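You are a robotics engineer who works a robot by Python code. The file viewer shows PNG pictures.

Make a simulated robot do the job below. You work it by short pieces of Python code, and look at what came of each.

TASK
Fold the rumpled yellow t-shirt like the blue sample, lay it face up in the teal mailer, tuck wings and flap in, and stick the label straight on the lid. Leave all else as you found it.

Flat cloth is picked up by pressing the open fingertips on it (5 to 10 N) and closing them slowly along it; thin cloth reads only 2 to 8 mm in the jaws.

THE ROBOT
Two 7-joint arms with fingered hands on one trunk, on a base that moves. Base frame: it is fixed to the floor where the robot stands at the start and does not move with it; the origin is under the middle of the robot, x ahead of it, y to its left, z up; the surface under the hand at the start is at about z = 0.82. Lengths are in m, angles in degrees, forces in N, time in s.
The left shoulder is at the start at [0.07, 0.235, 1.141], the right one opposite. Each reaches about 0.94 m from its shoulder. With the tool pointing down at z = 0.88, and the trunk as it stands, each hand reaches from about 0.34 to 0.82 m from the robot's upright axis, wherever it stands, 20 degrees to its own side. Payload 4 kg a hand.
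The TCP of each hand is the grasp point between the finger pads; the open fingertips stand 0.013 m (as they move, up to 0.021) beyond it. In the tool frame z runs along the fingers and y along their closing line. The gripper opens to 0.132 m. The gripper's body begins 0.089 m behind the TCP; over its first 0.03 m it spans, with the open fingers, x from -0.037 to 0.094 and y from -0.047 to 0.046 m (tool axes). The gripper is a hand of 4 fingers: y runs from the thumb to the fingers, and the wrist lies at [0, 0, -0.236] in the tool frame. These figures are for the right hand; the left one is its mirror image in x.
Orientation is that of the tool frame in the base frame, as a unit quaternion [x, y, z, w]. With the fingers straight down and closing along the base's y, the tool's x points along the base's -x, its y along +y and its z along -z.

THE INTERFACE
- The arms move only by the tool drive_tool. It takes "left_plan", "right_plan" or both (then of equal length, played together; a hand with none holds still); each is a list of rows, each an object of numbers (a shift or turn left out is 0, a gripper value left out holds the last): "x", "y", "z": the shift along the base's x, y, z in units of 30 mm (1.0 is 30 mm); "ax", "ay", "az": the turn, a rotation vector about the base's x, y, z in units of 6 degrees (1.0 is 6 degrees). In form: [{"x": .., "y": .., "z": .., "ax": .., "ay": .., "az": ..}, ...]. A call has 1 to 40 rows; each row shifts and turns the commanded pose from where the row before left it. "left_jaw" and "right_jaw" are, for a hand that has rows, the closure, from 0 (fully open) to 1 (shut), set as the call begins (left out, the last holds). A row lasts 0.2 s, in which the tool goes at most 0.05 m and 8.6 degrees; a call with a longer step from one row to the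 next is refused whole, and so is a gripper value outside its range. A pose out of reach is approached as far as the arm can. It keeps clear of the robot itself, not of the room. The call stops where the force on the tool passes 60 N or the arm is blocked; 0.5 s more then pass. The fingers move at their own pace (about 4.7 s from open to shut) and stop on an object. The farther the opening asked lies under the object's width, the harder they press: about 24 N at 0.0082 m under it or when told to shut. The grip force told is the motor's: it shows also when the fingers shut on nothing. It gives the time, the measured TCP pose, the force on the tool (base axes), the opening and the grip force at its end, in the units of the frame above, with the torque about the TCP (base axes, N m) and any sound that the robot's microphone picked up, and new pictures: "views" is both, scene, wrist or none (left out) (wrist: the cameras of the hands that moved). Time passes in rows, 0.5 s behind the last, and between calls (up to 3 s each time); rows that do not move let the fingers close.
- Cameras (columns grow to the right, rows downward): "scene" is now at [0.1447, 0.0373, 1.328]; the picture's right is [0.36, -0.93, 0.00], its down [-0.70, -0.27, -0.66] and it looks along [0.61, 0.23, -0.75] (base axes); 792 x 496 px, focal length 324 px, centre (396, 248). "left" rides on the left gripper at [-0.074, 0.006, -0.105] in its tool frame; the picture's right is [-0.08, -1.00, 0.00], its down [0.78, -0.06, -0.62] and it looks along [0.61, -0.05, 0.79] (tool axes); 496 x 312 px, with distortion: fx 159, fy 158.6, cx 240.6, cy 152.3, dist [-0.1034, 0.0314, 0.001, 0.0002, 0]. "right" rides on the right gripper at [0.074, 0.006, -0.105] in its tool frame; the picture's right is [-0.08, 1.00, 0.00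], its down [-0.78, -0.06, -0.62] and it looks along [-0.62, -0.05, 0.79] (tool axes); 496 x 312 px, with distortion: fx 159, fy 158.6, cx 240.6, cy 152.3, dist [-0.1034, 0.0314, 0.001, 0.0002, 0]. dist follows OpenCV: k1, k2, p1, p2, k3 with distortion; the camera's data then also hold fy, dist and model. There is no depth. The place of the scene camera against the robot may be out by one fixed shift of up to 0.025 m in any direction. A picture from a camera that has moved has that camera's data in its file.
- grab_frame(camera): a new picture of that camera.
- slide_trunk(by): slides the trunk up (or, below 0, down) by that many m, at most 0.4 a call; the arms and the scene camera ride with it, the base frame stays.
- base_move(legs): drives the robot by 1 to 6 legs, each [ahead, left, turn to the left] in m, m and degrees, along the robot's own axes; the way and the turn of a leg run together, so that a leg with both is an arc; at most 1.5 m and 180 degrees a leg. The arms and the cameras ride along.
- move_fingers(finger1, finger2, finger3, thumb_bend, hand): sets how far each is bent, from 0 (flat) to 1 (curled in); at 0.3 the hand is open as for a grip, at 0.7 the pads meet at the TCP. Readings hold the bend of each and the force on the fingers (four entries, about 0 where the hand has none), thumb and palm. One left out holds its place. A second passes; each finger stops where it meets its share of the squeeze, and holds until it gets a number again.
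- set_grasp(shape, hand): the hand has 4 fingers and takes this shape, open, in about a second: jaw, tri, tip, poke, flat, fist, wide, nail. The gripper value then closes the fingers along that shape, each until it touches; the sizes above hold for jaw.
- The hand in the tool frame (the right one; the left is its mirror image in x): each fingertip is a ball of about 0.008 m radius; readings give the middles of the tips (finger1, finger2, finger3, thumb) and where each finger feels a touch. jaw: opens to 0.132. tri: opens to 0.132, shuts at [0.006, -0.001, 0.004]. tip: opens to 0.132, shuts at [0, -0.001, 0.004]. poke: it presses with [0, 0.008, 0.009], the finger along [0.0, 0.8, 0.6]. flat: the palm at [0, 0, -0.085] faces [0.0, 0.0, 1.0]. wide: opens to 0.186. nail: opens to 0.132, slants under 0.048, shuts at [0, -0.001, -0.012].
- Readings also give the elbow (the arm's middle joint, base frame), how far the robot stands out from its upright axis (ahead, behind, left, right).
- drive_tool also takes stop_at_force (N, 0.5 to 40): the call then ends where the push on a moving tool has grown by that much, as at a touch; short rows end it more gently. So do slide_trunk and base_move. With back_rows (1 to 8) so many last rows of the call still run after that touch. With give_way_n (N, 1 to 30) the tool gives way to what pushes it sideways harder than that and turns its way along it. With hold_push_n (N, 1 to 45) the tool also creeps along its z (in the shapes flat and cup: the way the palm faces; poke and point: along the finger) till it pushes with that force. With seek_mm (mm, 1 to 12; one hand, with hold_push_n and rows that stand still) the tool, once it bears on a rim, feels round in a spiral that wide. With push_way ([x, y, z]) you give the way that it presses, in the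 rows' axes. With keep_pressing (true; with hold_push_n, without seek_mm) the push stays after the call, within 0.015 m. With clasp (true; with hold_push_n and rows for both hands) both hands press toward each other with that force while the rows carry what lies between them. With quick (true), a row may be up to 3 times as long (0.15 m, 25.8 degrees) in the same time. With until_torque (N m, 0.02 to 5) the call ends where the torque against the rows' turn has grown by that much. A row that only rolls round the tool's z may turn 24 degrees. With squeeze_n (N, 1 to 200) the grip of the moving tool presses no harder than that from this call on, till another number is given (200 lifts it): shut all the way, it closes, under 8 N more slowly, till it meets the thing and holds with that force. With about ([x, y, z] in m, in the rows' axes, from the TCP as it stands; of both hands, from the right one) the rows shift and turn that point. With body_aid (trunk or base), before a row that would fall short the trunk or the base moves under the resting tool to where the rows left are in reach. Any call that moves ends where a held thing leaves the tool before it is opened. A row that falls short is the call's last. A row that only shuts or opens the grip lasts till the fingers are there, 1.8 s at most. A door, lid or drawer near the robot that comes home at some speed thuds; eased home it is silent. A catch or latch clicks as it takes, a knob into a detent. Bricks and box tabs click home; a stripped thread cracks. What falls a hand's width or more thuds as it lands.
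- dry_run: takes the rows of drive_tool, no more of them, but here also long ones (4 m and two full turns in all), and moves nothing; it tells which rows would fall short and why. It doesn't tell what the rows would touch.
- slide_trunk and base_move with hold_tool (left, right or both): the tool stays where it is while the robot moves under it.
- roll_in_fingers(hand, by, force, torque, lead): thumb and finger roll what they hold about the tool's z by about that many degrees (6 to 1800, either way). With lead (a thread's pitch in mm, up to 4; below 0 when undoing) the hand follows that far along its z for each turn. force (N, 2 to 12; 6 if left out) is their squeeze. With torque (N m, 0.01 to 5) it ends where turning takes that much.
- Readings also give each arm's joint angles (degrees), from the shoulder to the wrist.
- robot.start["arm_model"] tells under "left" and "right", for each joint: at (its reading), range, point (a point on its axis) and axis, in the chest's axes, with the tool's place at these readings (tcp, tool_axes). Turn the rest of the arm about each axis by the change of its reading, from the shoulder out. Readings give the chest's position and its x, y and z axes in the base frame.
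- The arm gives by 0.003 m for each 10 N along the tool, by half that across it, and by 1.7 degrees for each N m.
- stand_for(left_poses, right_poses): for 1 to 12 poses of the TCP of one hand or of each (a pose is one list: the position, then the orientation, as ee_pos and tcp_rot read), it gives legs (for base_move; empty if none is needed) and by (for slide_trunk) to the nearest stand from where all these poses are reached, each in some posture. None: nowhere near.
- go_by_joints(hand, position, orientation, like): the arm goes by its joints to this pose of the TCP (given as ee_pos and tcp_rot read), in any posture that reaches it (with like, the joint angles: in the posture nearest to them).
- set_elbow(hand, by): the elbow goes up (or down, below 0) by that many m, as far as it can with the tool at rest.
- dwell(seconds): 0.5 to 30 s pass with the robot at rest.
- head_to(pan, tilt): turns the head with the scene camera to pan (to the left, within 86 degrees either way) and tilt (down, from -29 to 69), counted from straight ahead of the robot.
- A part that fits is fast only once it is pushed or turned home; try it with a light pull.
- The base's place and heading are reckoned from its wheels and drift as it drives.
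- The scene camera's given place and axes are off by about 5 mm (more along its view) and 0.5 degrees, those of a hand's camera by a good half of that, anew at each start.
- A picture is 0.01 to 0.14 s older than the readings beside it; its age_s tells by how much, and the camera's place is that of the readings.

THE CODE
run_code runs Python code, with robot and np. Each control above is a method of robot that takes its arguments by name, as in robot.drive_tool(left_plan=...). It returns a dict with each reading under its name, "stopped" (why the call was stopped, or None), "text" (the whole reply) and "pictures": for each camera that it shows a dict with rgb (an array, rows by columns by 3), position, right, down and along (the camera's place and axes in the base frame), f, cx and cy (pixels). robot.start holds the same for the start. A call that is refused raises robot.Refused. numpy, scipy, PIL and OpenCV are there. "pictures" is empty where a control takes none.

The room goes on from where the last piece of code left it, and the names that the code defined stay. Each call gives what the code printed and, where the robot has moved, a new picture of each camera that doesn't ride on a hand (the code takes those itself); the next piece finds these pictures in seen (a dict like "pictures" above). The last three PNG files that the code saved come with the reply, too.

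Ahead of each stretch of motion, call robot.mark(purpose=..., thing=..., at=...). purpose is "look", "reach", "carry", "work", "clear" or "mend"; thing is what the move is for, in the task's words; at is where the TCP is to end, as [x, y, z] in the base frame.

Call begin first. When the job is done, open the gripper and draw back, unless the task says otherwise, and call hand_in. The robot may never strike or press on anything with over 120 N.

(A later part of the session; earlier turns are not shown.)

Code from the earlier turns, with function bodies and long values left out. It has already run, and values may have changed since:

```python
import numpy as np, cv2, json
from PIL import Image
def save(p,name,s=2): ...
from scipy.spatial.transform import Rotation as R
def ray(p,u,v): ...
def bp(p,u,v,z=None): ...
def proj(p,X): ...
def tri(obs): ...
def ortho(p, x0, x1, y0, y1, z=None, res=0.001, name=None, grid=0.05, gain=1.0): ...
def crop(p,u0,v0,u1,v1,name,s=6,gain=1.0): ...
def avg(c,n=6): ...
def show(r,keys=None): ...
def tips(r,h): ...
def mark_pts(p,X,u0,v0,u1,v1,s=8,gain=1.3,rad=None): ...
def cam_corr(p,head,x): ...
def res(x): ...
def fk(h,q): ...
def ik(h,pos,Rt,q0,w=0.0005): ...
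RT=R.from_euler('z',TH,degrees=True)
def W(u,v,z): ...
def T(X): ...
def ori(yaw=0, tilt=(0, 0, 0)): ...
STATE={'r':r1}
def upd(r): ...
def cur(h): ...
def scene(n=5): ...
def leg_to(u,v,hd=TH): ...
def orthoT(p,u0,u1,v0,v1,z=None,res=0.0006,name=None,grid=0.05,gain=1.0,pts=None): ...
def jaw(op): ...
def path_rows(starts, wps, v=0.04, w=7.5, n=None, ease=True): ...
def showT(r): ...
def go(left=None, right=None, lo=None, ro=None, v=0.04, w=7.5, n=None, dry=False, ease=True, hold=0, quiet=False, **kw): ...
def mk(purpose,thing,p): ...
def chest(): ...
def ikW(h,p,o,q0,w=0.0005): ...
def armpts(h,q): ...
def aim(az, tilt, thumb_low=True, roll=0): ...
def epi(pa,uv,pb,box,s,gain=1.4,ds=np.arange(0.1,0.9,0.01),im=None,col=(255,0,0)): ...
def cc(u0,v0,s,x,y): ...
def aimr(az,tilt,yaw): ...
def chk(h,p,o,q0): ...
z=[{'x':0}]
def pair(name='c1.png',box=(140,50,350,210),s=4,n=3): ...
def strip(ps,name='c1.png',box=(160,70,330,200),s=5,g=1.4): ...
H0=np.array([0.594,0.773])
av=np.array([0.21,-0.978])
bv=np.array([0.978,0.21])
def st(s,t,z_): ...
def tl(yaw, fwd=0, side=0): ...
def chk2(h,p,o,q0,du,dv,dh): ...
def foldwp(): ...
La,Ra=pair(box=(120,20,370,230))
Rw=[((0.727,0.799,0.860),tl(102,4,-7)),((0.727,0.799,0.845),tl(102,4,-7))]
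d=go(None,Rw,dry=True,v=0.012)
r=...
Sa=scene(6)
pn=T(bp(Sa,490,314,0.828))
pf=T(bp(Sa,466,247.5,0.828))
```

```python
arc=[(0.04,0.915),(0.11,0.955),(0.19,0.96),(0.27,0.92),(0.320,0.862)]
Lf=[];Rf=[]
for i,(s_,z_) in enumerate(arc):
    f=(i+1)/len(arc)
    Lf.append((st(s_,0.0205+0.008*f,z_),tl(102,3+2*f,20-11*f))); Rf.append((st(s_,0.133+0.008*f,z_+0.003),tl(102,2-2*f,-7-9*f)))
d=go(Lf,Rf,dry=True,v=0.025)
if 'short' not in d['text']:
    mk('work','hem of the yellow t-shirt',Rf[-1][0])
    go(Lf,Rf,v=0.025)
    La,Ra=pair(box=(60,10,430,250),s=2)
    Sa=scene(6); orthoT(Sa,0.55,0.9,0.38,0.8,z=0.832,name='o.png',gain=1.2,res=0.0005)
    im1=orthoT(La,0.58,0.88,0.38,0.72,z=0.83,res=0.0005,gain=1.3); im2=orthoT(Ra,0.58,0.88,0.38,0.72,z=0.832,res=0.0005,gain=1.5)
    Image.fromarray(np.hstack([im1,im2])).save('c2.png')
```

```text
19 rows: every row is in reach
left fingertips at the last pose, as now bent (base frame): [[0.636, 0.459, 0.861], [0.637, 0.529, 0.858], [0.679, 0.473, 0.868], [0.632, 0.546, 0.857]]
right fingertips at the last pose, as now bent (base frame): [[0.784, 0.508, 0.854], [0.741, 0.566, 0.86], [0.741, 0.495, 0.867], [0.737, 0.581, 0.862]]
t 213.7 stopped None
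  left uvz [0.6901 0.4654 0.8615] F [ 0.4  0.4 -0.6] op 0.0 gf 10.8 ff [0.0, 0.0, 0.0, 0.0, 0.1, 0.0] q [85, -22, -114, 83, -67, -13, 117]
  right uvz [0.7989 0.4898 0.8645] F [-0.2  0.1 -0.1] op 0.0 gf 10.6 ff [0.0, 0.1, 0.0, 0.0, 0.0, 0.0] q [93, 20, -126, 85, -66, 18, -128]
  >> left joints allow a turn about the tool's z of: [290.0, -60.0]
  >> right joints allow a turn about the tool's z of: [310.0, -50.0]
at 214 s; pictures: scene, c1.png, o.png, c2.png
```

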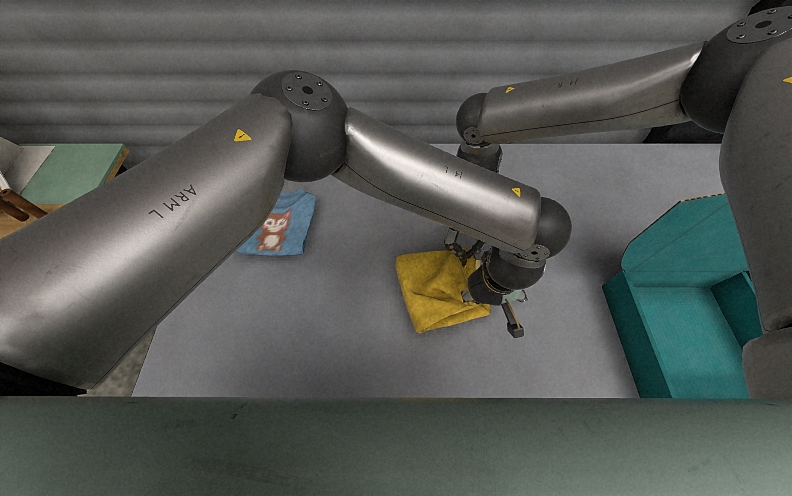

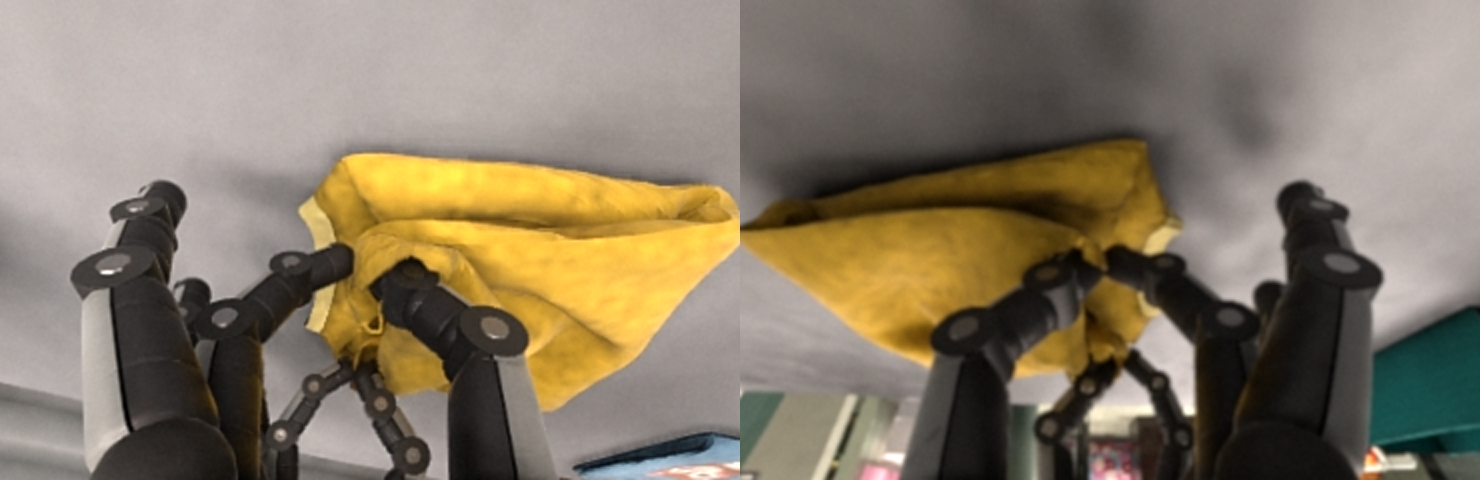

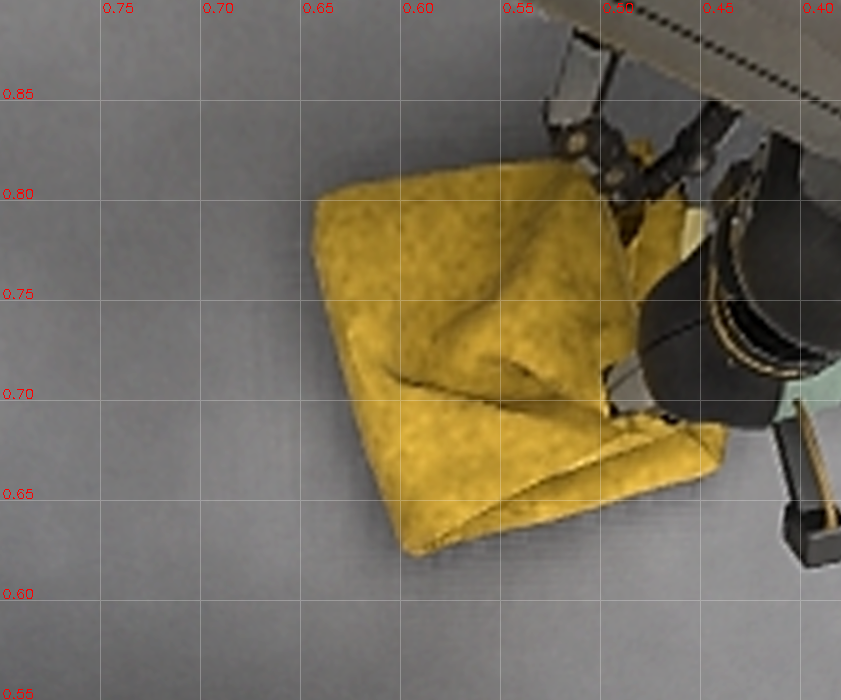

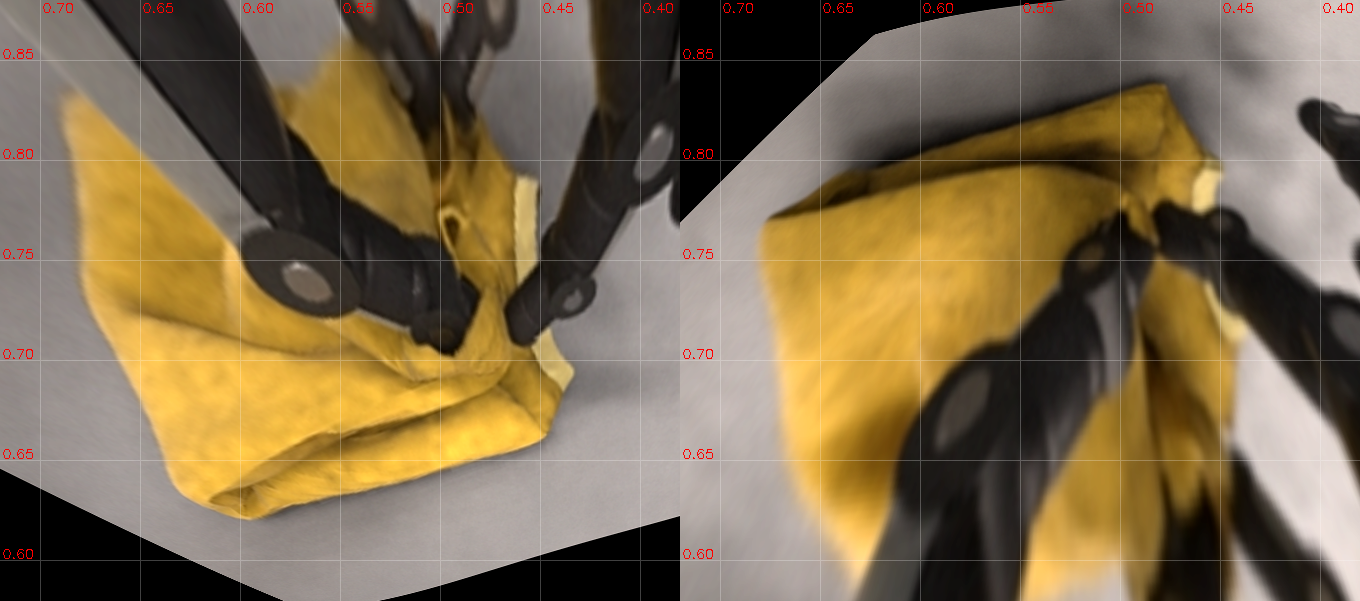

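```python
Lf=[(st(0.312,0.016,0.853),tl(102,7,10))]; Rf=[(st(0.312,0.144,0.857),tl(102,0,-16))]
d=go(Lf,Rf,dry=True,v=0.007)
if 'short' not in d['text']:
    mk('work','hem of the yellow t-shirt',Rf[-1][0])
    go(Lf,Rf,v=0.007)
    pair('c2.png',box=(60,10,430,250),s=2)
    mk('clear','yellow t-shirt',st(0.31,0.144,0.92))
    go([(st(0.314,0.016,0.858),None)],[(st(0.314,0.144,0.862),None)],n=3,hold=2,lo=0.022,ro=0.022,quiet=True)
    Lw=[(st(0.322,0.016,0.878),tl(102,9,10)),(st(0.31,0.014,0.915),tl(102,8,12))]; Rw=[(st(0.322,0.144,0.882),None),(st(0.31,0.146,0.918),tl(102,0,-14))]
    d=go(Lw,Rw,dry=True,v=0.02)
    if 'short' not in d['text']:
        go(Lw,Rw,v=0.02)
    La,Ra=pair(box=(60,10,430,250),s=2)
    Sa=scene(6); orthoT(Sa,0.55,0.9,0.38,0.8,z=0.832,name='o.png',gain=1.2,res=0.0005)
```

```text
5 rows: every row is in reach
left fingertips at the last pose, as now bent (base frame): [[0.62, 0.463, 0.855], [0.622, 0.534, 0.85], [0.663, 0.478, 0.862], [0.616, 0.55, 0.848]]
right fingertips at the last pose, as now bent (base frame): [[0.784, 0.516, 0.847], [0.741, 0.575, 0.852], [0.743, 0.503, 0.861], [0.737, 0.589, 0.854]]
t 215.1 stopped None
  left uvz [0.6745 0.471  0.8529] F [ 0.8  0.6 -0.2] op 0.0 gf 10.9 ff [0.1, 0.0, 0.1, 0.1, 0.0, 0.0] q [80, -20, -112, 86, -69, -20, 118]
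  right uvz [0.8003 0.4977 0.8577] F [-0.4 -0.2 -0.2] op 0.0 gf 11.0 ff [0.0, 0.0, 0.1, 0.1, 0.0, 0.0] q [92, 19, -126, 84, -65, 18, -128]
  >> left joints allow a turn about the tool's z of: [290.0, -60.0]
  >> right joints allow a turn about the tool's z of: [310.0, -50.0]
6 rows: every row is in reach
left fingertips at the last pose, as now bent (base frame): [[0.622, 0.441, 0.937], [0.623, 0.526, 0.913], [0.664, 0.456, 0.946], [0.611, 0.563, 0.909]]
right fingertips at the last pose, as now bent (base frame): [[0.797, 0.498, 0.924], [0.746, 0.568, 0.913], [0.755, 0.483, 0.936], [0.734, 0.606, 0.915]]
t 218.0 stopped None
  left uvz [0.6733 0.4725 0.9156] F [ 0.5  0.3 -0.4] op 0.0221 gf 0.0 ff [0.1, 0.1, 0.0, 0.0, 0.0, 0.0] q [86, -19, -106, 94, -76, -20, 124]
  right uvz [0.8019 0.5007 0.9187] F [-0.1 -0.1 -0.2] op 0.0232 gf 0.0 ff [0.1, 0.0, 0.0, 0.1, 0.0, 0.0] q [99, 22, -122, 91, -69, 19, -125]
  >> left joints allow a turn about the tool's z of: [300.0, -50.0]
  >> right joints allow a turn about the tool's z of: [300.0, -60.0]
at 218 s; pictures: scene, c2.png, c1.png, o.png
```

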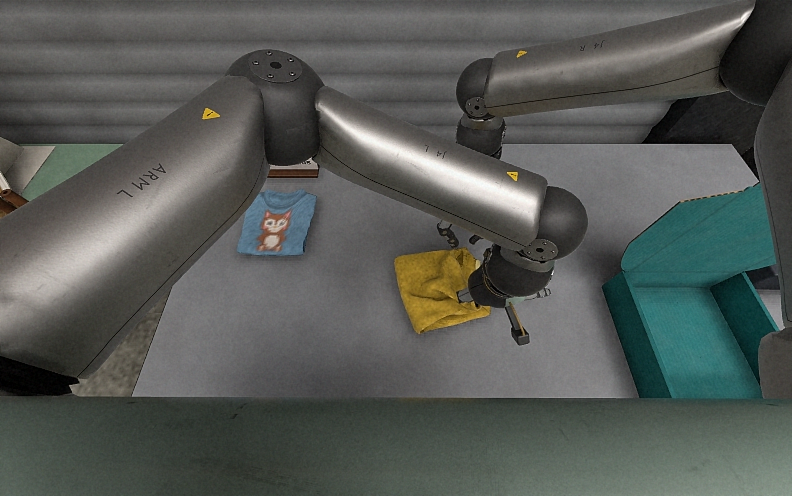

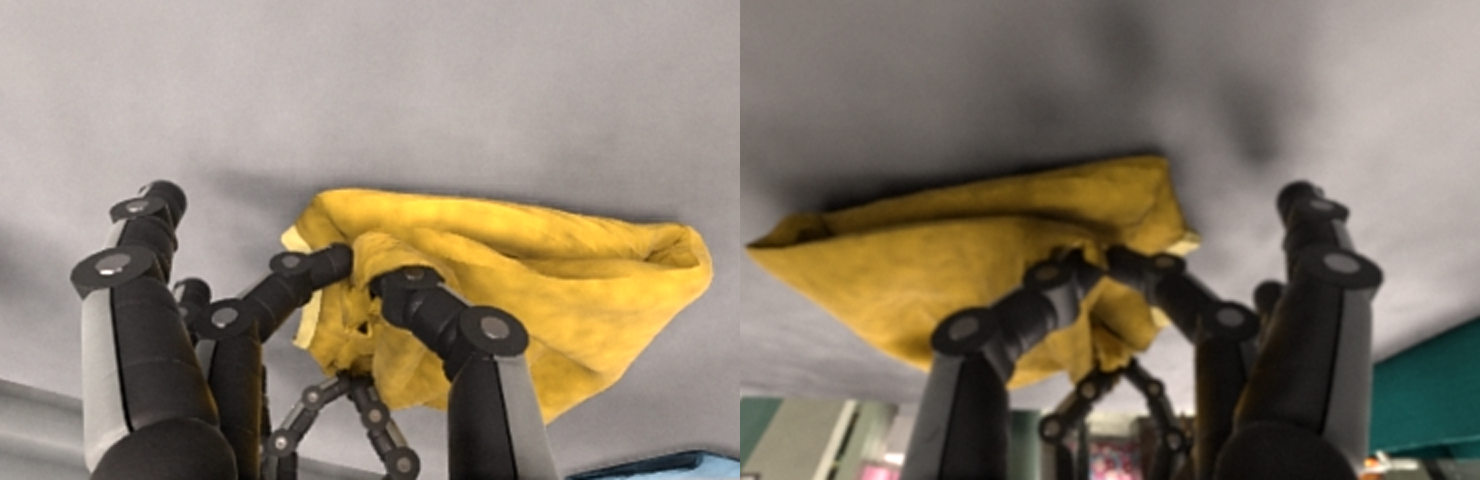

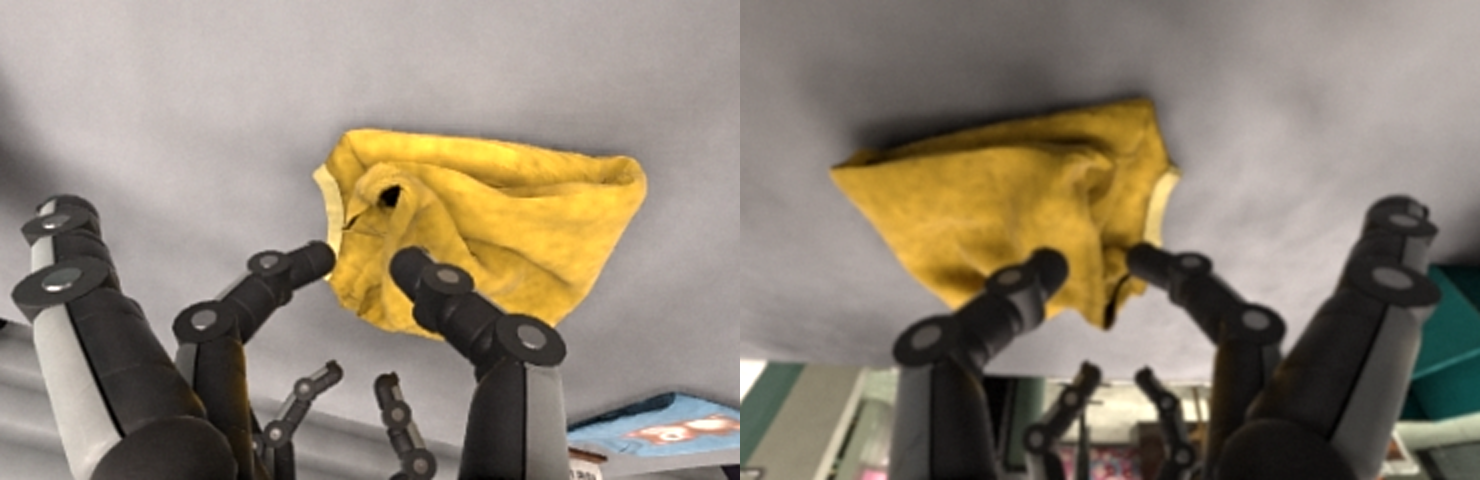

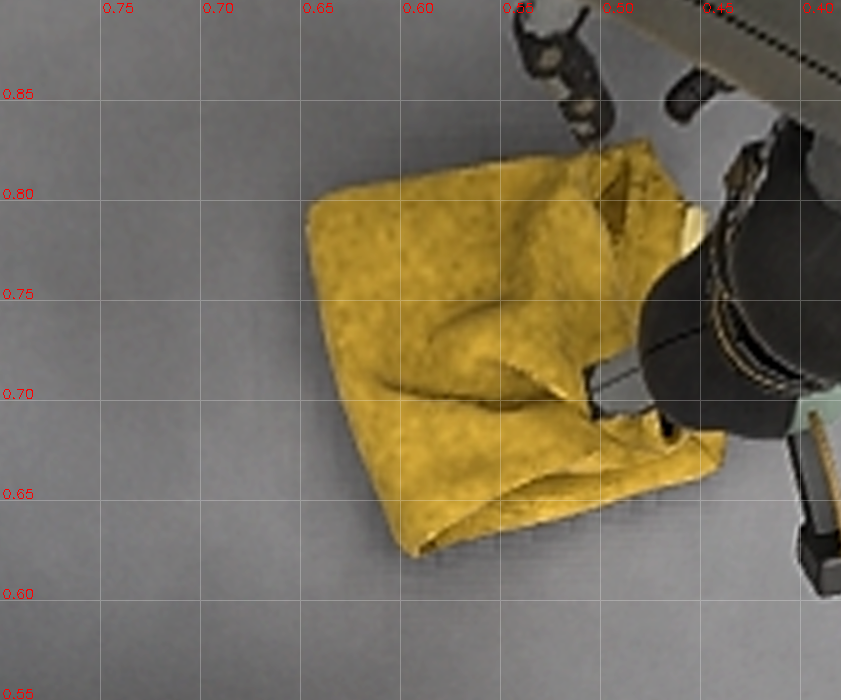

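```python
import inspect
r=STATE['r']; showT(r)
p=scene(4); save(p,'s.png') if False else None
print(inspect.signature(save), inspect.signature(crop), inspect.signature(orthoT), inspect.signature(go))
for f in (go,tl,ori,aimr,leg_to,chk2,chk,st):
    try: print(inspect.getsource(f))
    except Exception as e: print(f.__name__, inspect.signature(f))
from PIL import Image
Image.fromarray(np.clip(p['rgb'],0,255).astype(np.uint8)).resize((1584,992),Image.LANCZOS).save('s.png')
```

```text
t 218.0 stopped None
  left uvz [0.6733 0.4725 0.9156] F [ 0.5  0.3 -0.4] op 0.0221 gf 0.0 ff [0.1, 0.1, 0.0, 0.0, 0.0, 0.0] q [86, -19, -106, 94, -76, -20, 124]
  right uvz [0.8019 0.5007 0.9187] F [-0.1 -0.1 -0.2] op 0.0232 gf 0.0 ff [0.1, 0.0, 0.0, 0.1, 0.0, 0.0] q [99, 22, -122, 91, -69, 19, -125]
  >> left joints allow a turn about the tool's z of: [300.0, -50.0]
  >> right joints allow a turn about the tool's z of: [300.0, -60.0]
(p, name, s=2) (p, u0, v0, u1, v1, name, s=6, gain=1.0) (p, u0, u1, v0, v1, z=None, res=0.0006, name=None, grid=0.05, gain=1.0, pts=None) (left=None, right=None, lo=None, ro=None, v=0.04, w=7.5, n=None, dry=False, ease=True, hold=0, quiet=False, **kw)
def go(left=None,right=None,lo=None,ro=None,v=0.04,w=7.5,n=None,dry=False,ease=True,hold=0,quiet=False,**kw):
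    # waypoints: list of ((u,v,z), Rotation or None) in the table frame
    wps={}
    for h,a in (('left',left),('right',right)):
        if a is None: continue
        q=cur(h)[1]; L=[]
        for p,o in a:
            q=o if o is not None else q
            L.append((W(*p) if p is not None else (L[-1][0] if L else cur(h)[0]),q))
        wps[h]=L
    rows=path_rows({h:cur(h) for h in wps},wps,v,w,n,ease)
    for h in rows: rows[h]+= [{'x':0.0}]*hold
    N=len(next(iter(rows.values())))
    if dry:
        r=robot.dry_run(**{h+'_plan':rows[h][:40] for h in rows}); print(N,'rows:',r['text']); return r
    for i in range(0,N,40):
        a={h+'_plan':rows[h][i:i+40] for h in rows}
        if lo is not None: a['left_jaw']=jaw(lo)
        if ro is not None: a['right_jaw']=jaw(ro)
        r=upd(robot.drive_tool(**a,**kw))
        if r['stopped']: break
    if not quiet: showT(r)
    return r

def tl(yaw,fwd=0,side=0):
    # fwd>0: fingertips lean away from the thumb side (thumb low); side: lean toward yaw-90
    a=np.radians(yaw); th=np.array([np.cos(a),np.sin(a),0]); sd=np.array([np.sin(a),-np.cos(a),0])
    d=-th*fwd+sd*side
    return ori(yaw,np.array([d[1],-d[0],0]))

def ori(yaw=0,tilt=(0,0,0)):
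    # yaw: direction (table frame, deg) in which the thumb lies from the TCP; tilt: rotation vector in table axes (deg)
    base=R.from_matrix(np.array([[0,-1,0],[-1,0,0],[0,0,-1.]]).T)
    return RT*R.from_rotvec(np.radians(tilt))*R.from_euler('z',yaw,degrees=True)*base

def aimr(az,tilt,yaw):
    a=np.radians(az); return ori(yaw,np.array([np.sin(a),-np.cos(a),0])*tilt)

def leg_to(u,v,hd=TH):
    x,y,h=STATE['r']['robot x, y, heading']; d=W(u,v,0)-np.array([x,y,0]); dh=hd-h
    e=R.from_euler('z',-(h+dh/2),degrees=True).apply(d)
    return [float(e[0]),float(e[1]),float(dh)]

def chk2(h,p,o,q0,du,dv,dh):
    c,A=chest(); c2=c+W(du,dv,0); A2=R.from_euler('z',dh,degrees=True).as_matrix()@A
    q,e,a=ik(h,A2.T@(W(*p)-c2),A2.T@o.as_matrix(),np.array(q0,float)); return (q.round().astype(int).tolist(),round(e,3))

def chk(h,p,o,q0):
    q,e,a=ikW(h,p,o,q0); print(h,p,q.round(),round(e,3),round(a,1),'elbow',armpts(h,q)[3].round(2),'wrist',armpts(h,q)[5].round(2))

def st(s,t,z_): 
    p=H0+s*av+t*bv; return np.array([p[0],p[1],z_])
at 218 s; pictures: s.png
```

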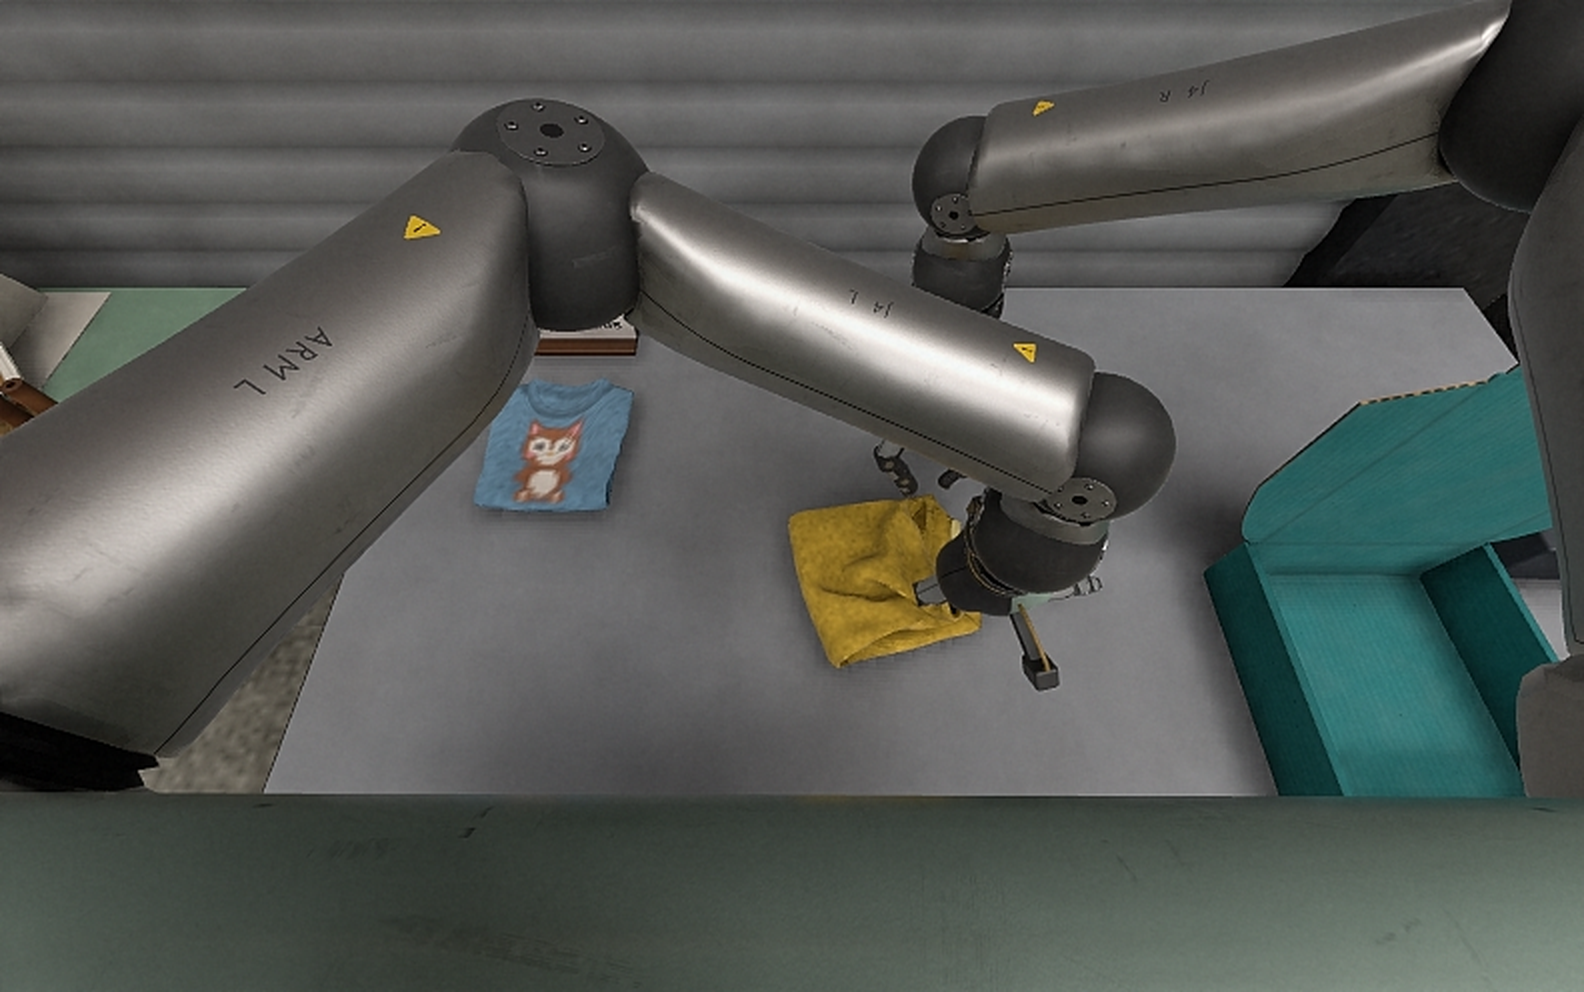

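```python
P=scene(6)
crop(P,375,225,515,350,'a.png',8,1.3)
orthoT(P,0.55,0.9,0.38,0.72,z=0.835,res=0.0004,name='b.png',gain=1.3)
L_=avg('left',4);R_=avg('right',4)
im=np.concatenate([L_['rgb'],R_['rgb']],0)
Image.fromarray(np.clip(im*1.2,0,255).astype(np.uint8)).resize((992,1248),Image.LANCZOS).save('c.png')
```

```text
at 218 s; pictures: a.png, b.png, c.png
```

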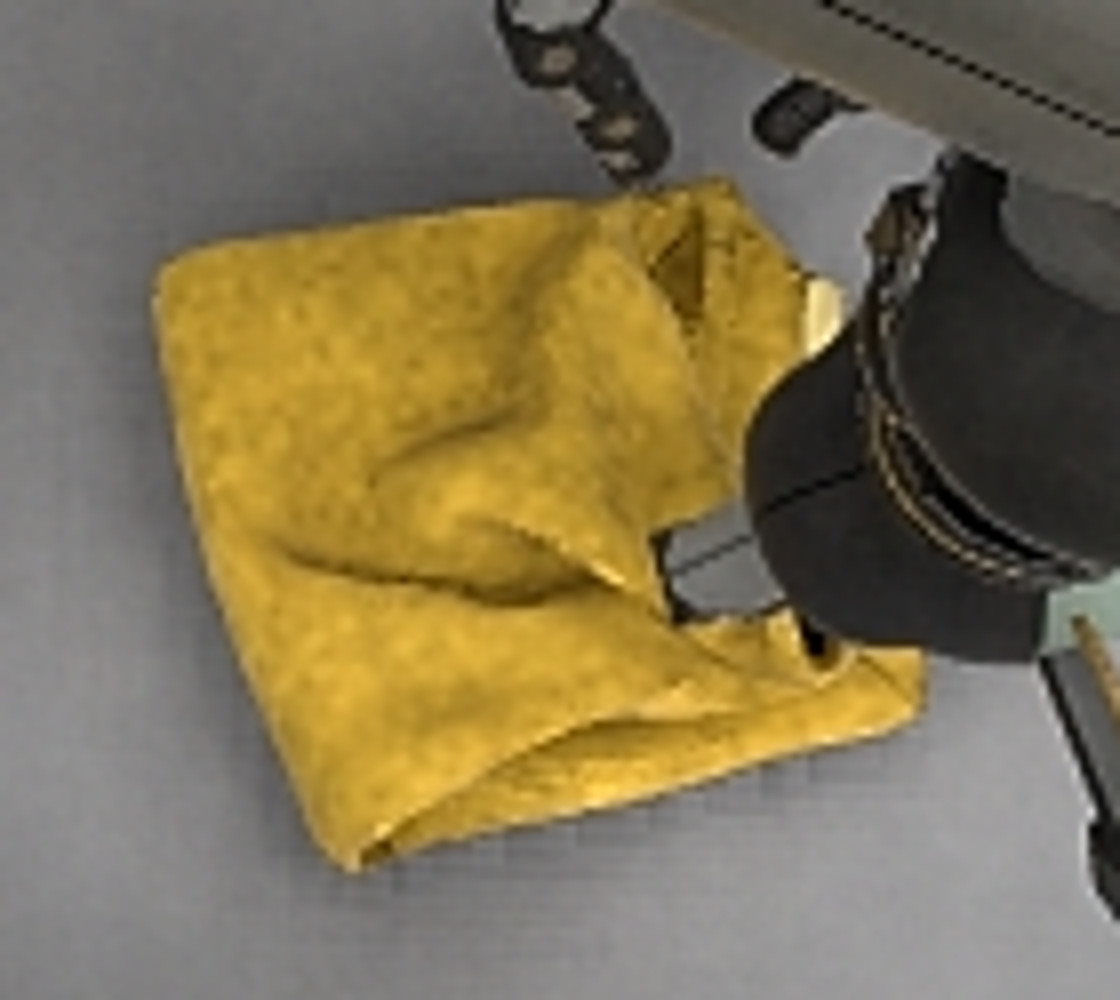

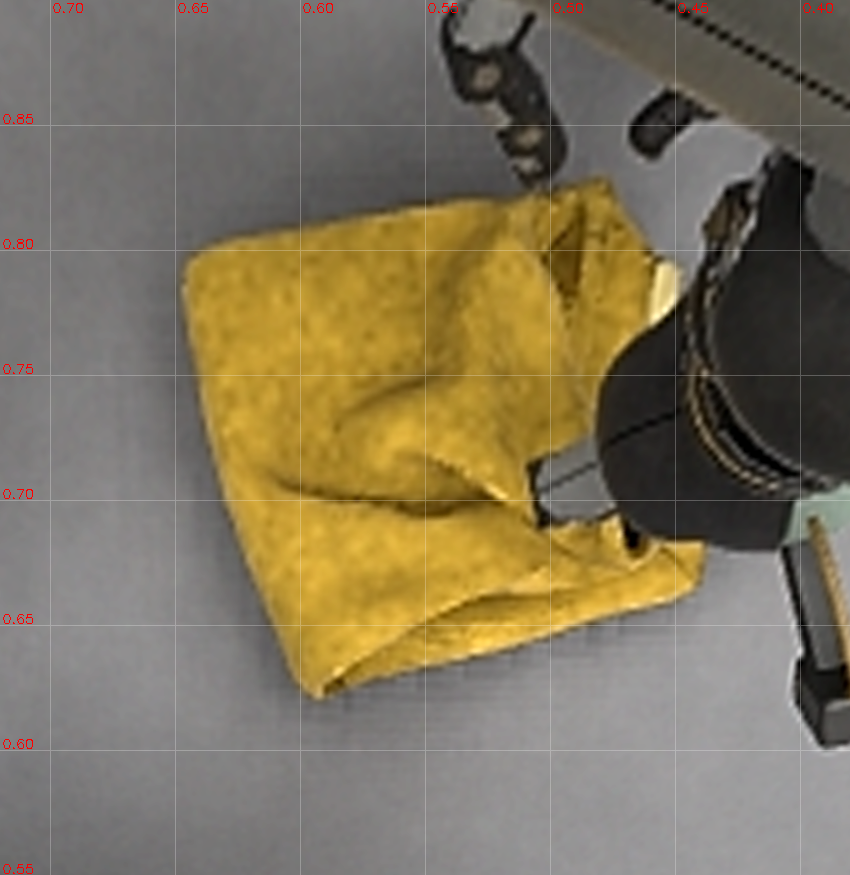

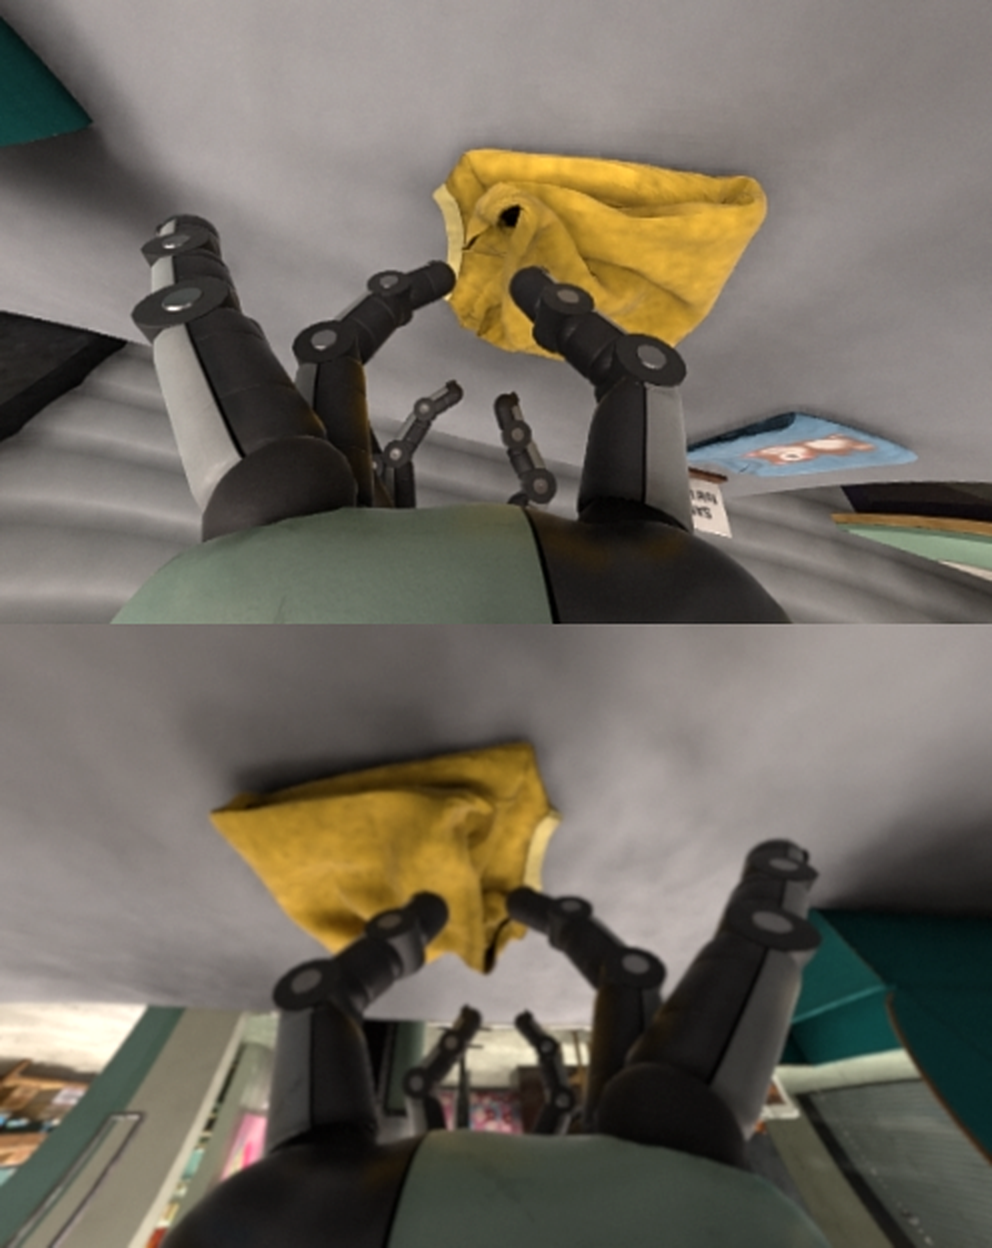

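```python
r=STATE['r']
print([k for k in r.keys()])
for h in ('left','right'):
    for k in r:
        if k.startswith(h) and ('bend' in k or 'tip' in k): print(k,r[k])
oL=tl(104,8,13); oR=tl(104,6,-13)
pL=np.array([0.6524,0.603]); pR=np.array([0.776,0.634])
d=go([((*pL,0.895),oL),((*pL,0.835),oL)],[((*pR,0.895),oR),((*pR,0.838),oR)],dry=True)
```

```text
['stopped', 'text', 'time_s', 'left_ee_pos', 'left_tcp_rot', 'left_wrist_force', 'left_wrist_torque', 'left_opening', 'left_grasp_force', 'left_shape', 'left_bend', 'left_finger forces', 'left_fingertips', 'left_joint angles', 'left_elbow', 'right_ee_pos', 'right_tcp_rot', 'right_wrist_force', 'right_wrist_torque', 'right_opening', 'right_grasp_force', 'right_shape', 'right_bend', 'right_finger forces', 'right_fingertips', 'right_joint angles', 'right_elbow', "left joints allow a turn about the tool's z of", "right joints allow a turn about the tool's z of", 'trunk travel left (down, up)', 'robot x, y, heading', 'stands out', 'chest position', 'chest axes', 'head pan, tilt', 'pictures']
left_bend [0.02, 0.63, 0.01, 0.63]
left_fingertips [[-0.0234, 0.1021, -0.0118], [-0.0004, 0.0189, 0.0048], [0.0233, 0.1024, -0.0115], [0.0001, -0.0215, 0.0031]]
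right_bend [0.01, 0.63, 0.01, 0.63]
right_fingertips [[0.0227, 0.1031, -0.0125], [-0.0001, 0.0198, 0.0046], [-0.0226, 0.102, -0.012], [-0.0005, -0.0213, 0.0032]]
8 rows: every row is in reach
left fingertips at the last pose, as now bent (base frame): [[0.59, 0.569, 0.855], [0.588, 0.654, 0.833], [0.632, 0.585, 0.866], [0.574, 0.691, 0.829]]
right fingertips at the last pose, as now bent (base frame): [[0.761, 0.63, 0.855], [0.706, 0.697, 0.835], [0.718, 0.616, 0.865], [0.693, 0.735, 0.832]]
at 218 s; pictures: scene
```

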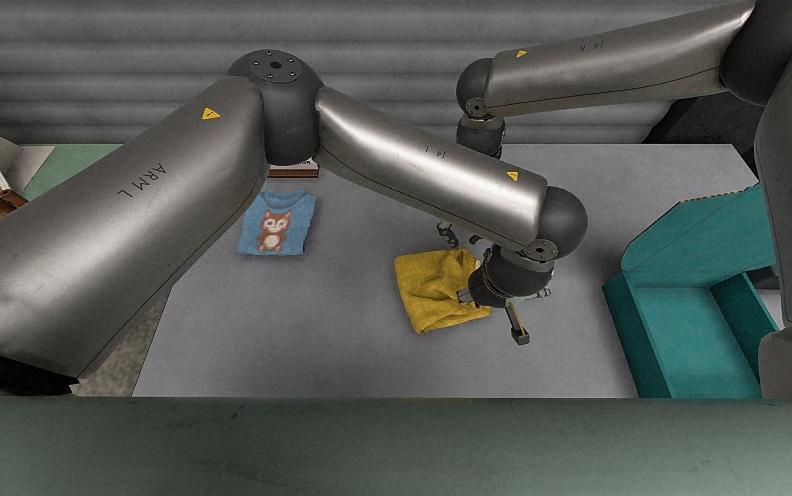

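```python
def pp(c,yaw,sep=0.122,fwd=0,lean=13,du=0.0):
    a=np.radians(yaw); sd=np.array([np.sin(a),-np.cos(a),0]); c=np.array(c,float)
    # orientation: first lean sideways in the tool, then pitch about the pair axis
    def o(s):
        base=ori(yaw); 
        th=RT.apply([np.cos(a),np.sin(a),0]); sdw=RT.apply(sd)
        return R.from_rotvec(-np.radians(fwd)*sdw)*R.from_rotvec(-np.radians(s)*th*-1)*base
    return (c-sd*sep/2,o(lean)),(c+sd*sep/2+np.array([du,0,0]),o(-lean))
l,rr=pp((0.7,0.6,0.9),104,fwd=8)
print((l[1]*tl(104,8,13).inv()).magnitude()*57.3,(rr[1]*tl(104,8,-13).inv()).magnitude()*57.3)
print(RT.inv().apply(l[1].apply([0,0,1])),RT.inv().apply(tl(104,8,13).apply([0,0,1])))
seq=[pp((0.714,0.618,0.84),104,fwd=7),pp((0.722,0.585,0.95),104,fwd=3),pp((0.725,0.57,1.04),100,fwd=0),pp((0.73,0.60,1.09),65,fwd=-5),pp((0.74,0.64,1.12),30,fwd=-15),pp((0.75,0.66,1.13),0,fwd=-20)]
d=go([s[0] for s in seq],[s[1] for s in seq],dry=True)
```

```text
25.97542375314574 25.975423753145748
[-0.1855 -0.186  -0.9649] [ 0.2509 -0.0796 -0.9647]
26 rows: left hand would fall short: row 4 (row 4: the arm would meet the other arm; short by 0.02 m and 4.0 degrees; another posture of the arm reaches the last pose; with body_aid the robot looks for a place from which the rows are in reach)
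right hand would fall short: row 4 (row 4: the arm would meet the other arm; short by 0.02 m and 5.0 degrees; the last pose is in reach with the trunk moved by -0.25 m; with body_aid the robot looks for a place from which the rows are in reach)
left fingertips at the last pose, as now bent (base frame): [[0.561, 0.808, 1.111], [0.648, 0.799, 1.119], [0.57, 0.764, 1.101], [0.685, 0.803, 1.134]]
right fingertips at the last pose, as now bent (base frame): [[0.579, 0.647, 1.111], [0.663, 0.675, 1.119], [0.578, 0.692, 1.101], [0.699, 0.68, 1.134]]
at 218 s; pictures: scene
```

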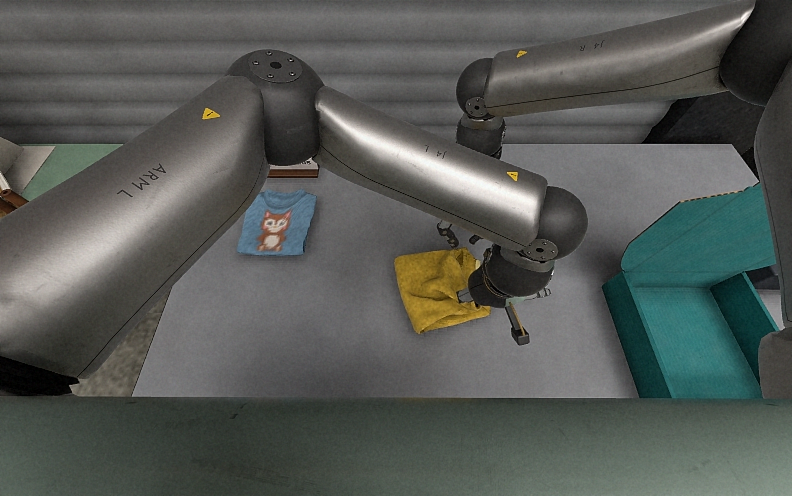

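```python
def pp(c,yaw,sep=0.122,fwd=0,lean=13,du=0.0):
    a=np.radians(yaw); sd=np.array([np.sin(a),-np.cos(a),0]); c=np.array(c,float)
    def o(s):
        base=ori(yaw); 
        th=RT.apply([np.cos(a),np.sin(a),0]); sdw=RT.apply(sd)
        return R.from_rotvec(-np.radians(fwd)*sdw)*R.from_rotvec(-np.radians(s)*th)*base
    return (c-sd*sep/2,o(lean)),(c+sd*sep/2+np.array([du,0,0]),o(-lean))
l,rr=pp((0.7,0.6,0.9),104,fwd=8)
print((l[1]*tl(104,8,13).inv()).magnitude()*57.3,(rr[1]*tl(104,8,-13).inv()).magnitude()*57.3)
seq=[pp((0.714,0.618,0.84),104,fwd=7),pp((0.722,0.585,0.95),104,fwd=3),pp((0.725,0.57,1.04),100,fwd=0),pp((0.73,0.60,1.09),65,fwd=-5),pp((0.74,0.64,1.12),30,fwd=-15),pp((0.75,0.66,1.13),0,fwd=-20)]
d=go([s[0] for s in seq],[s[1] for s in seq],dry=True)
# laying poses, as seen from a base 0.15 farther back (u shifted by +0.15)
for lean in (13,10,7):
    s2=seq+[pp((0.855,0.66,1.02),0,fwd=-35,lean=lean),pp((0.68,0.66,0.852),0,fwd=0,lean=lean)]
    d=go([s[0] for s in s2],[s[1] for s in s2],dry=True,v=0.05,w=8.5,ease=False)
```

```text
0.9058525356394013 0.9058525356393884
26 rows: every row is in reach
left fingertips at the last pose, as now bent (base frame): [[0.564, 0.814, 1.101], [0.648, 0.797, 1.119], [0.565, 0.769, 1.111], [0.685, 0.802, 1.134]]
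right fingertips at the last pose, as now bent (base frame): [[0.583, 0.642, 1.101], [0.662, 0.677, 1.119], [0.576, 0.686, 1.111], [0.699, 0.681, 1.134]]
52 rows: every row is in reach
left fingertips at the last pose, as now bent (base frame): [[0.632, 0.823, 1.042], [0.713, 0.805, 1.071], [0.632, 0.778, 1.051], [0.747, 0.81, 1.091]]
right fingertips at the last pose, as now bent (base frame): [[0.645, 0.65, 1.041], [0.721, 0.685, 1.07], [0.636, 0.694, 1.051], [0.755, 0.689, 1.091]]
52 rows: every row is in reach
left fingertips at the last pose, as now bent (base frame): [[0.632, 0.822, 1.042], [0.713, 0.806, 1.07], [0.633, 0.777, 1.05], [0.747, 0.81, 1.091]]
right fingertips at the last pose, as now bent (base frame): [[0.644, 0.651, 1.042], [0.721, 0.685, 1.07], [0.636, 0.695, 1.05], [0.755, 0.688, 1.091]]
52 rows: every row is in reach
left fingertips at the last pose, as now bent (base frame): [[0.631, 0.822, 1.043], [0.713, 0.806, 1.07], [0.633, 0.776, 1.05], [0.747, 0.81, 1.091]]
right fingertips at the last pose, as now bent (base frame): [[0.644, 0.651, 1.043], [0.721, 0.685, 1.07], [0.636, 0.696, 1.05], [0.755, 0.688, 1.091]]
at 218 s; pictures: scene
```

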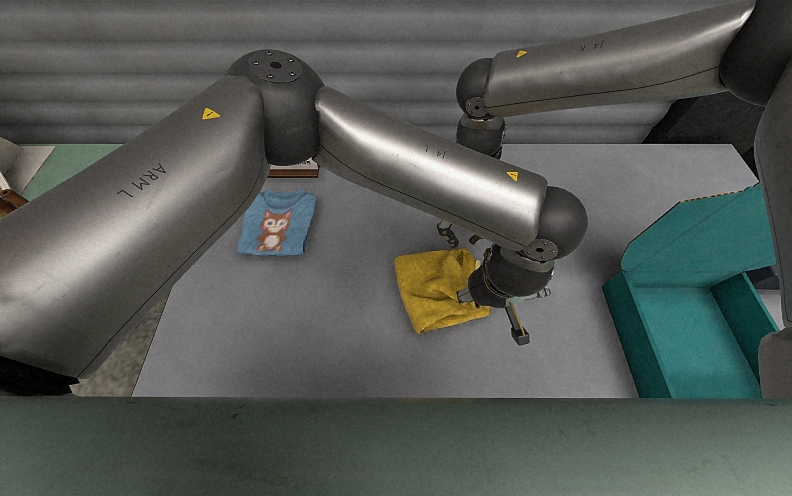

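```python
mk('reach','folded yellow t-shirt, crease',(0.714,0.618,0.84))
r=go([((pL[0]+0.008,pL[1]-0.05,0.91),None),((*pL,0.872),oL)],[((pR[0]+0.008,pR[1]-0.05,0.913),None),((*pR,0.875),oR)],lo=0.032,ro=0.032,v=0.035,hold=1)
L_=avg('left',4);R_=avg('right',4);P=scene(4)
im=np.concatenate([L_['rgb'],R_['rgb']],0)
Image.fromarray(np.clip(im*1.2,0,255).astype(np.uint8)).resize((992,1248),Image.LANCZOS).save('c.png')
for h in ('left','right'): print(h,tips(r,h))
```

```text
t 220.6 stopped None
  left uvz [0.6522 0.6024 0.8712] F [ 1.  -0.1 -0.2] op 0.0316 gf 0.0 ff [0.1, 0.0, 0.1, 0.1, 0.0, 0.1] q [87, -5, -117, 116, -70, -29, 133]
  right uvz [0.7763 0.6334 0.8746] F [-0.2 -0.1 -0.1] op 0.0319 gf 0.0 ff [0.0, 0.0, 0.0, 0.0, 0.1, 0.0] q [92, 0, -121, 81, -70, 16, -114]
  >> left joints allow a turn about the tool's z of: [190.0, -40.0]
  >> right joints allow a turn about the tool's z of: [290.0, -70.0]
left [[0.5902 0.5683 0.8918]
 [0.5893 0.648  0.8697]
 [0.6329 0.5845 0.9016]
 [0.5732 0.6948 0.8645]]
right [[0.7606 0.6298 0.8923]
 [0.7084 0.693  0.8728]
 [0.7185 0.6159 0.9016]
 [0.6913 0.7388 0.8695]]
at 221 s; pictures: scene, c.png
```

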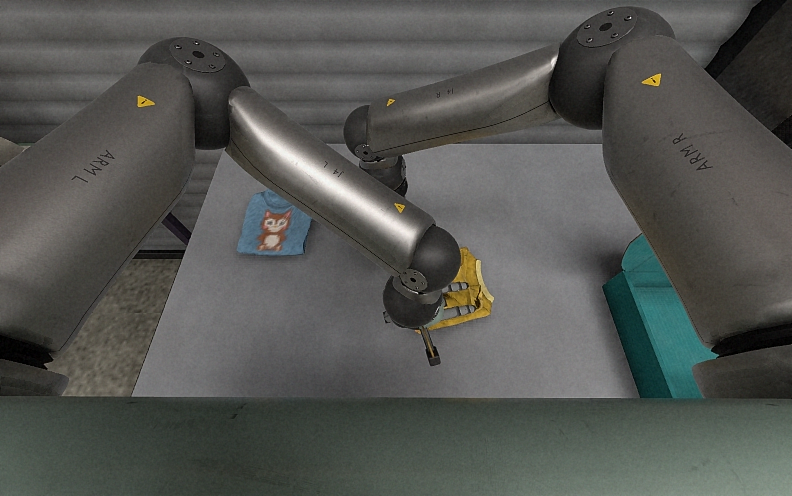

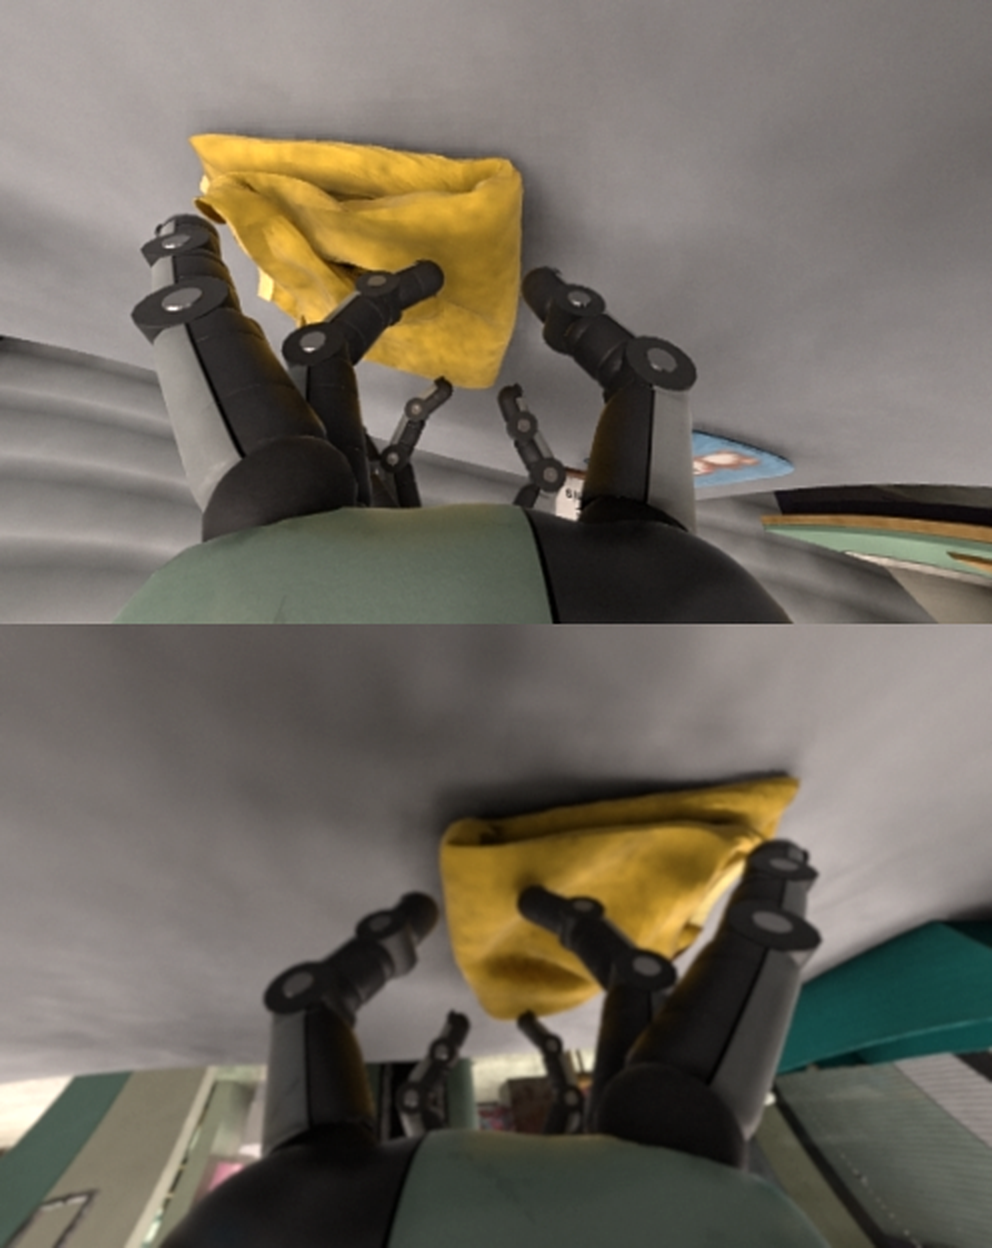

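```python
ims=[]
for h,p in (('left',L_),('right',R_)):
    t=tips(r,h); X=[]
    for i,zz in ((1,0.845),(1,0.83),(3,0.83),(3,0.82)):
        X.append([t[i,0],t[i,1],zz+(0.004 if h=='right' else 0)])
    ims.append(mark_pts(p,X,150,50,330,200,s=5,rad=0.008))
Image.fromarray(np.concatenate(ims,1)).save('a.png')
```

```text
at 221 s; pictures: a.png
```

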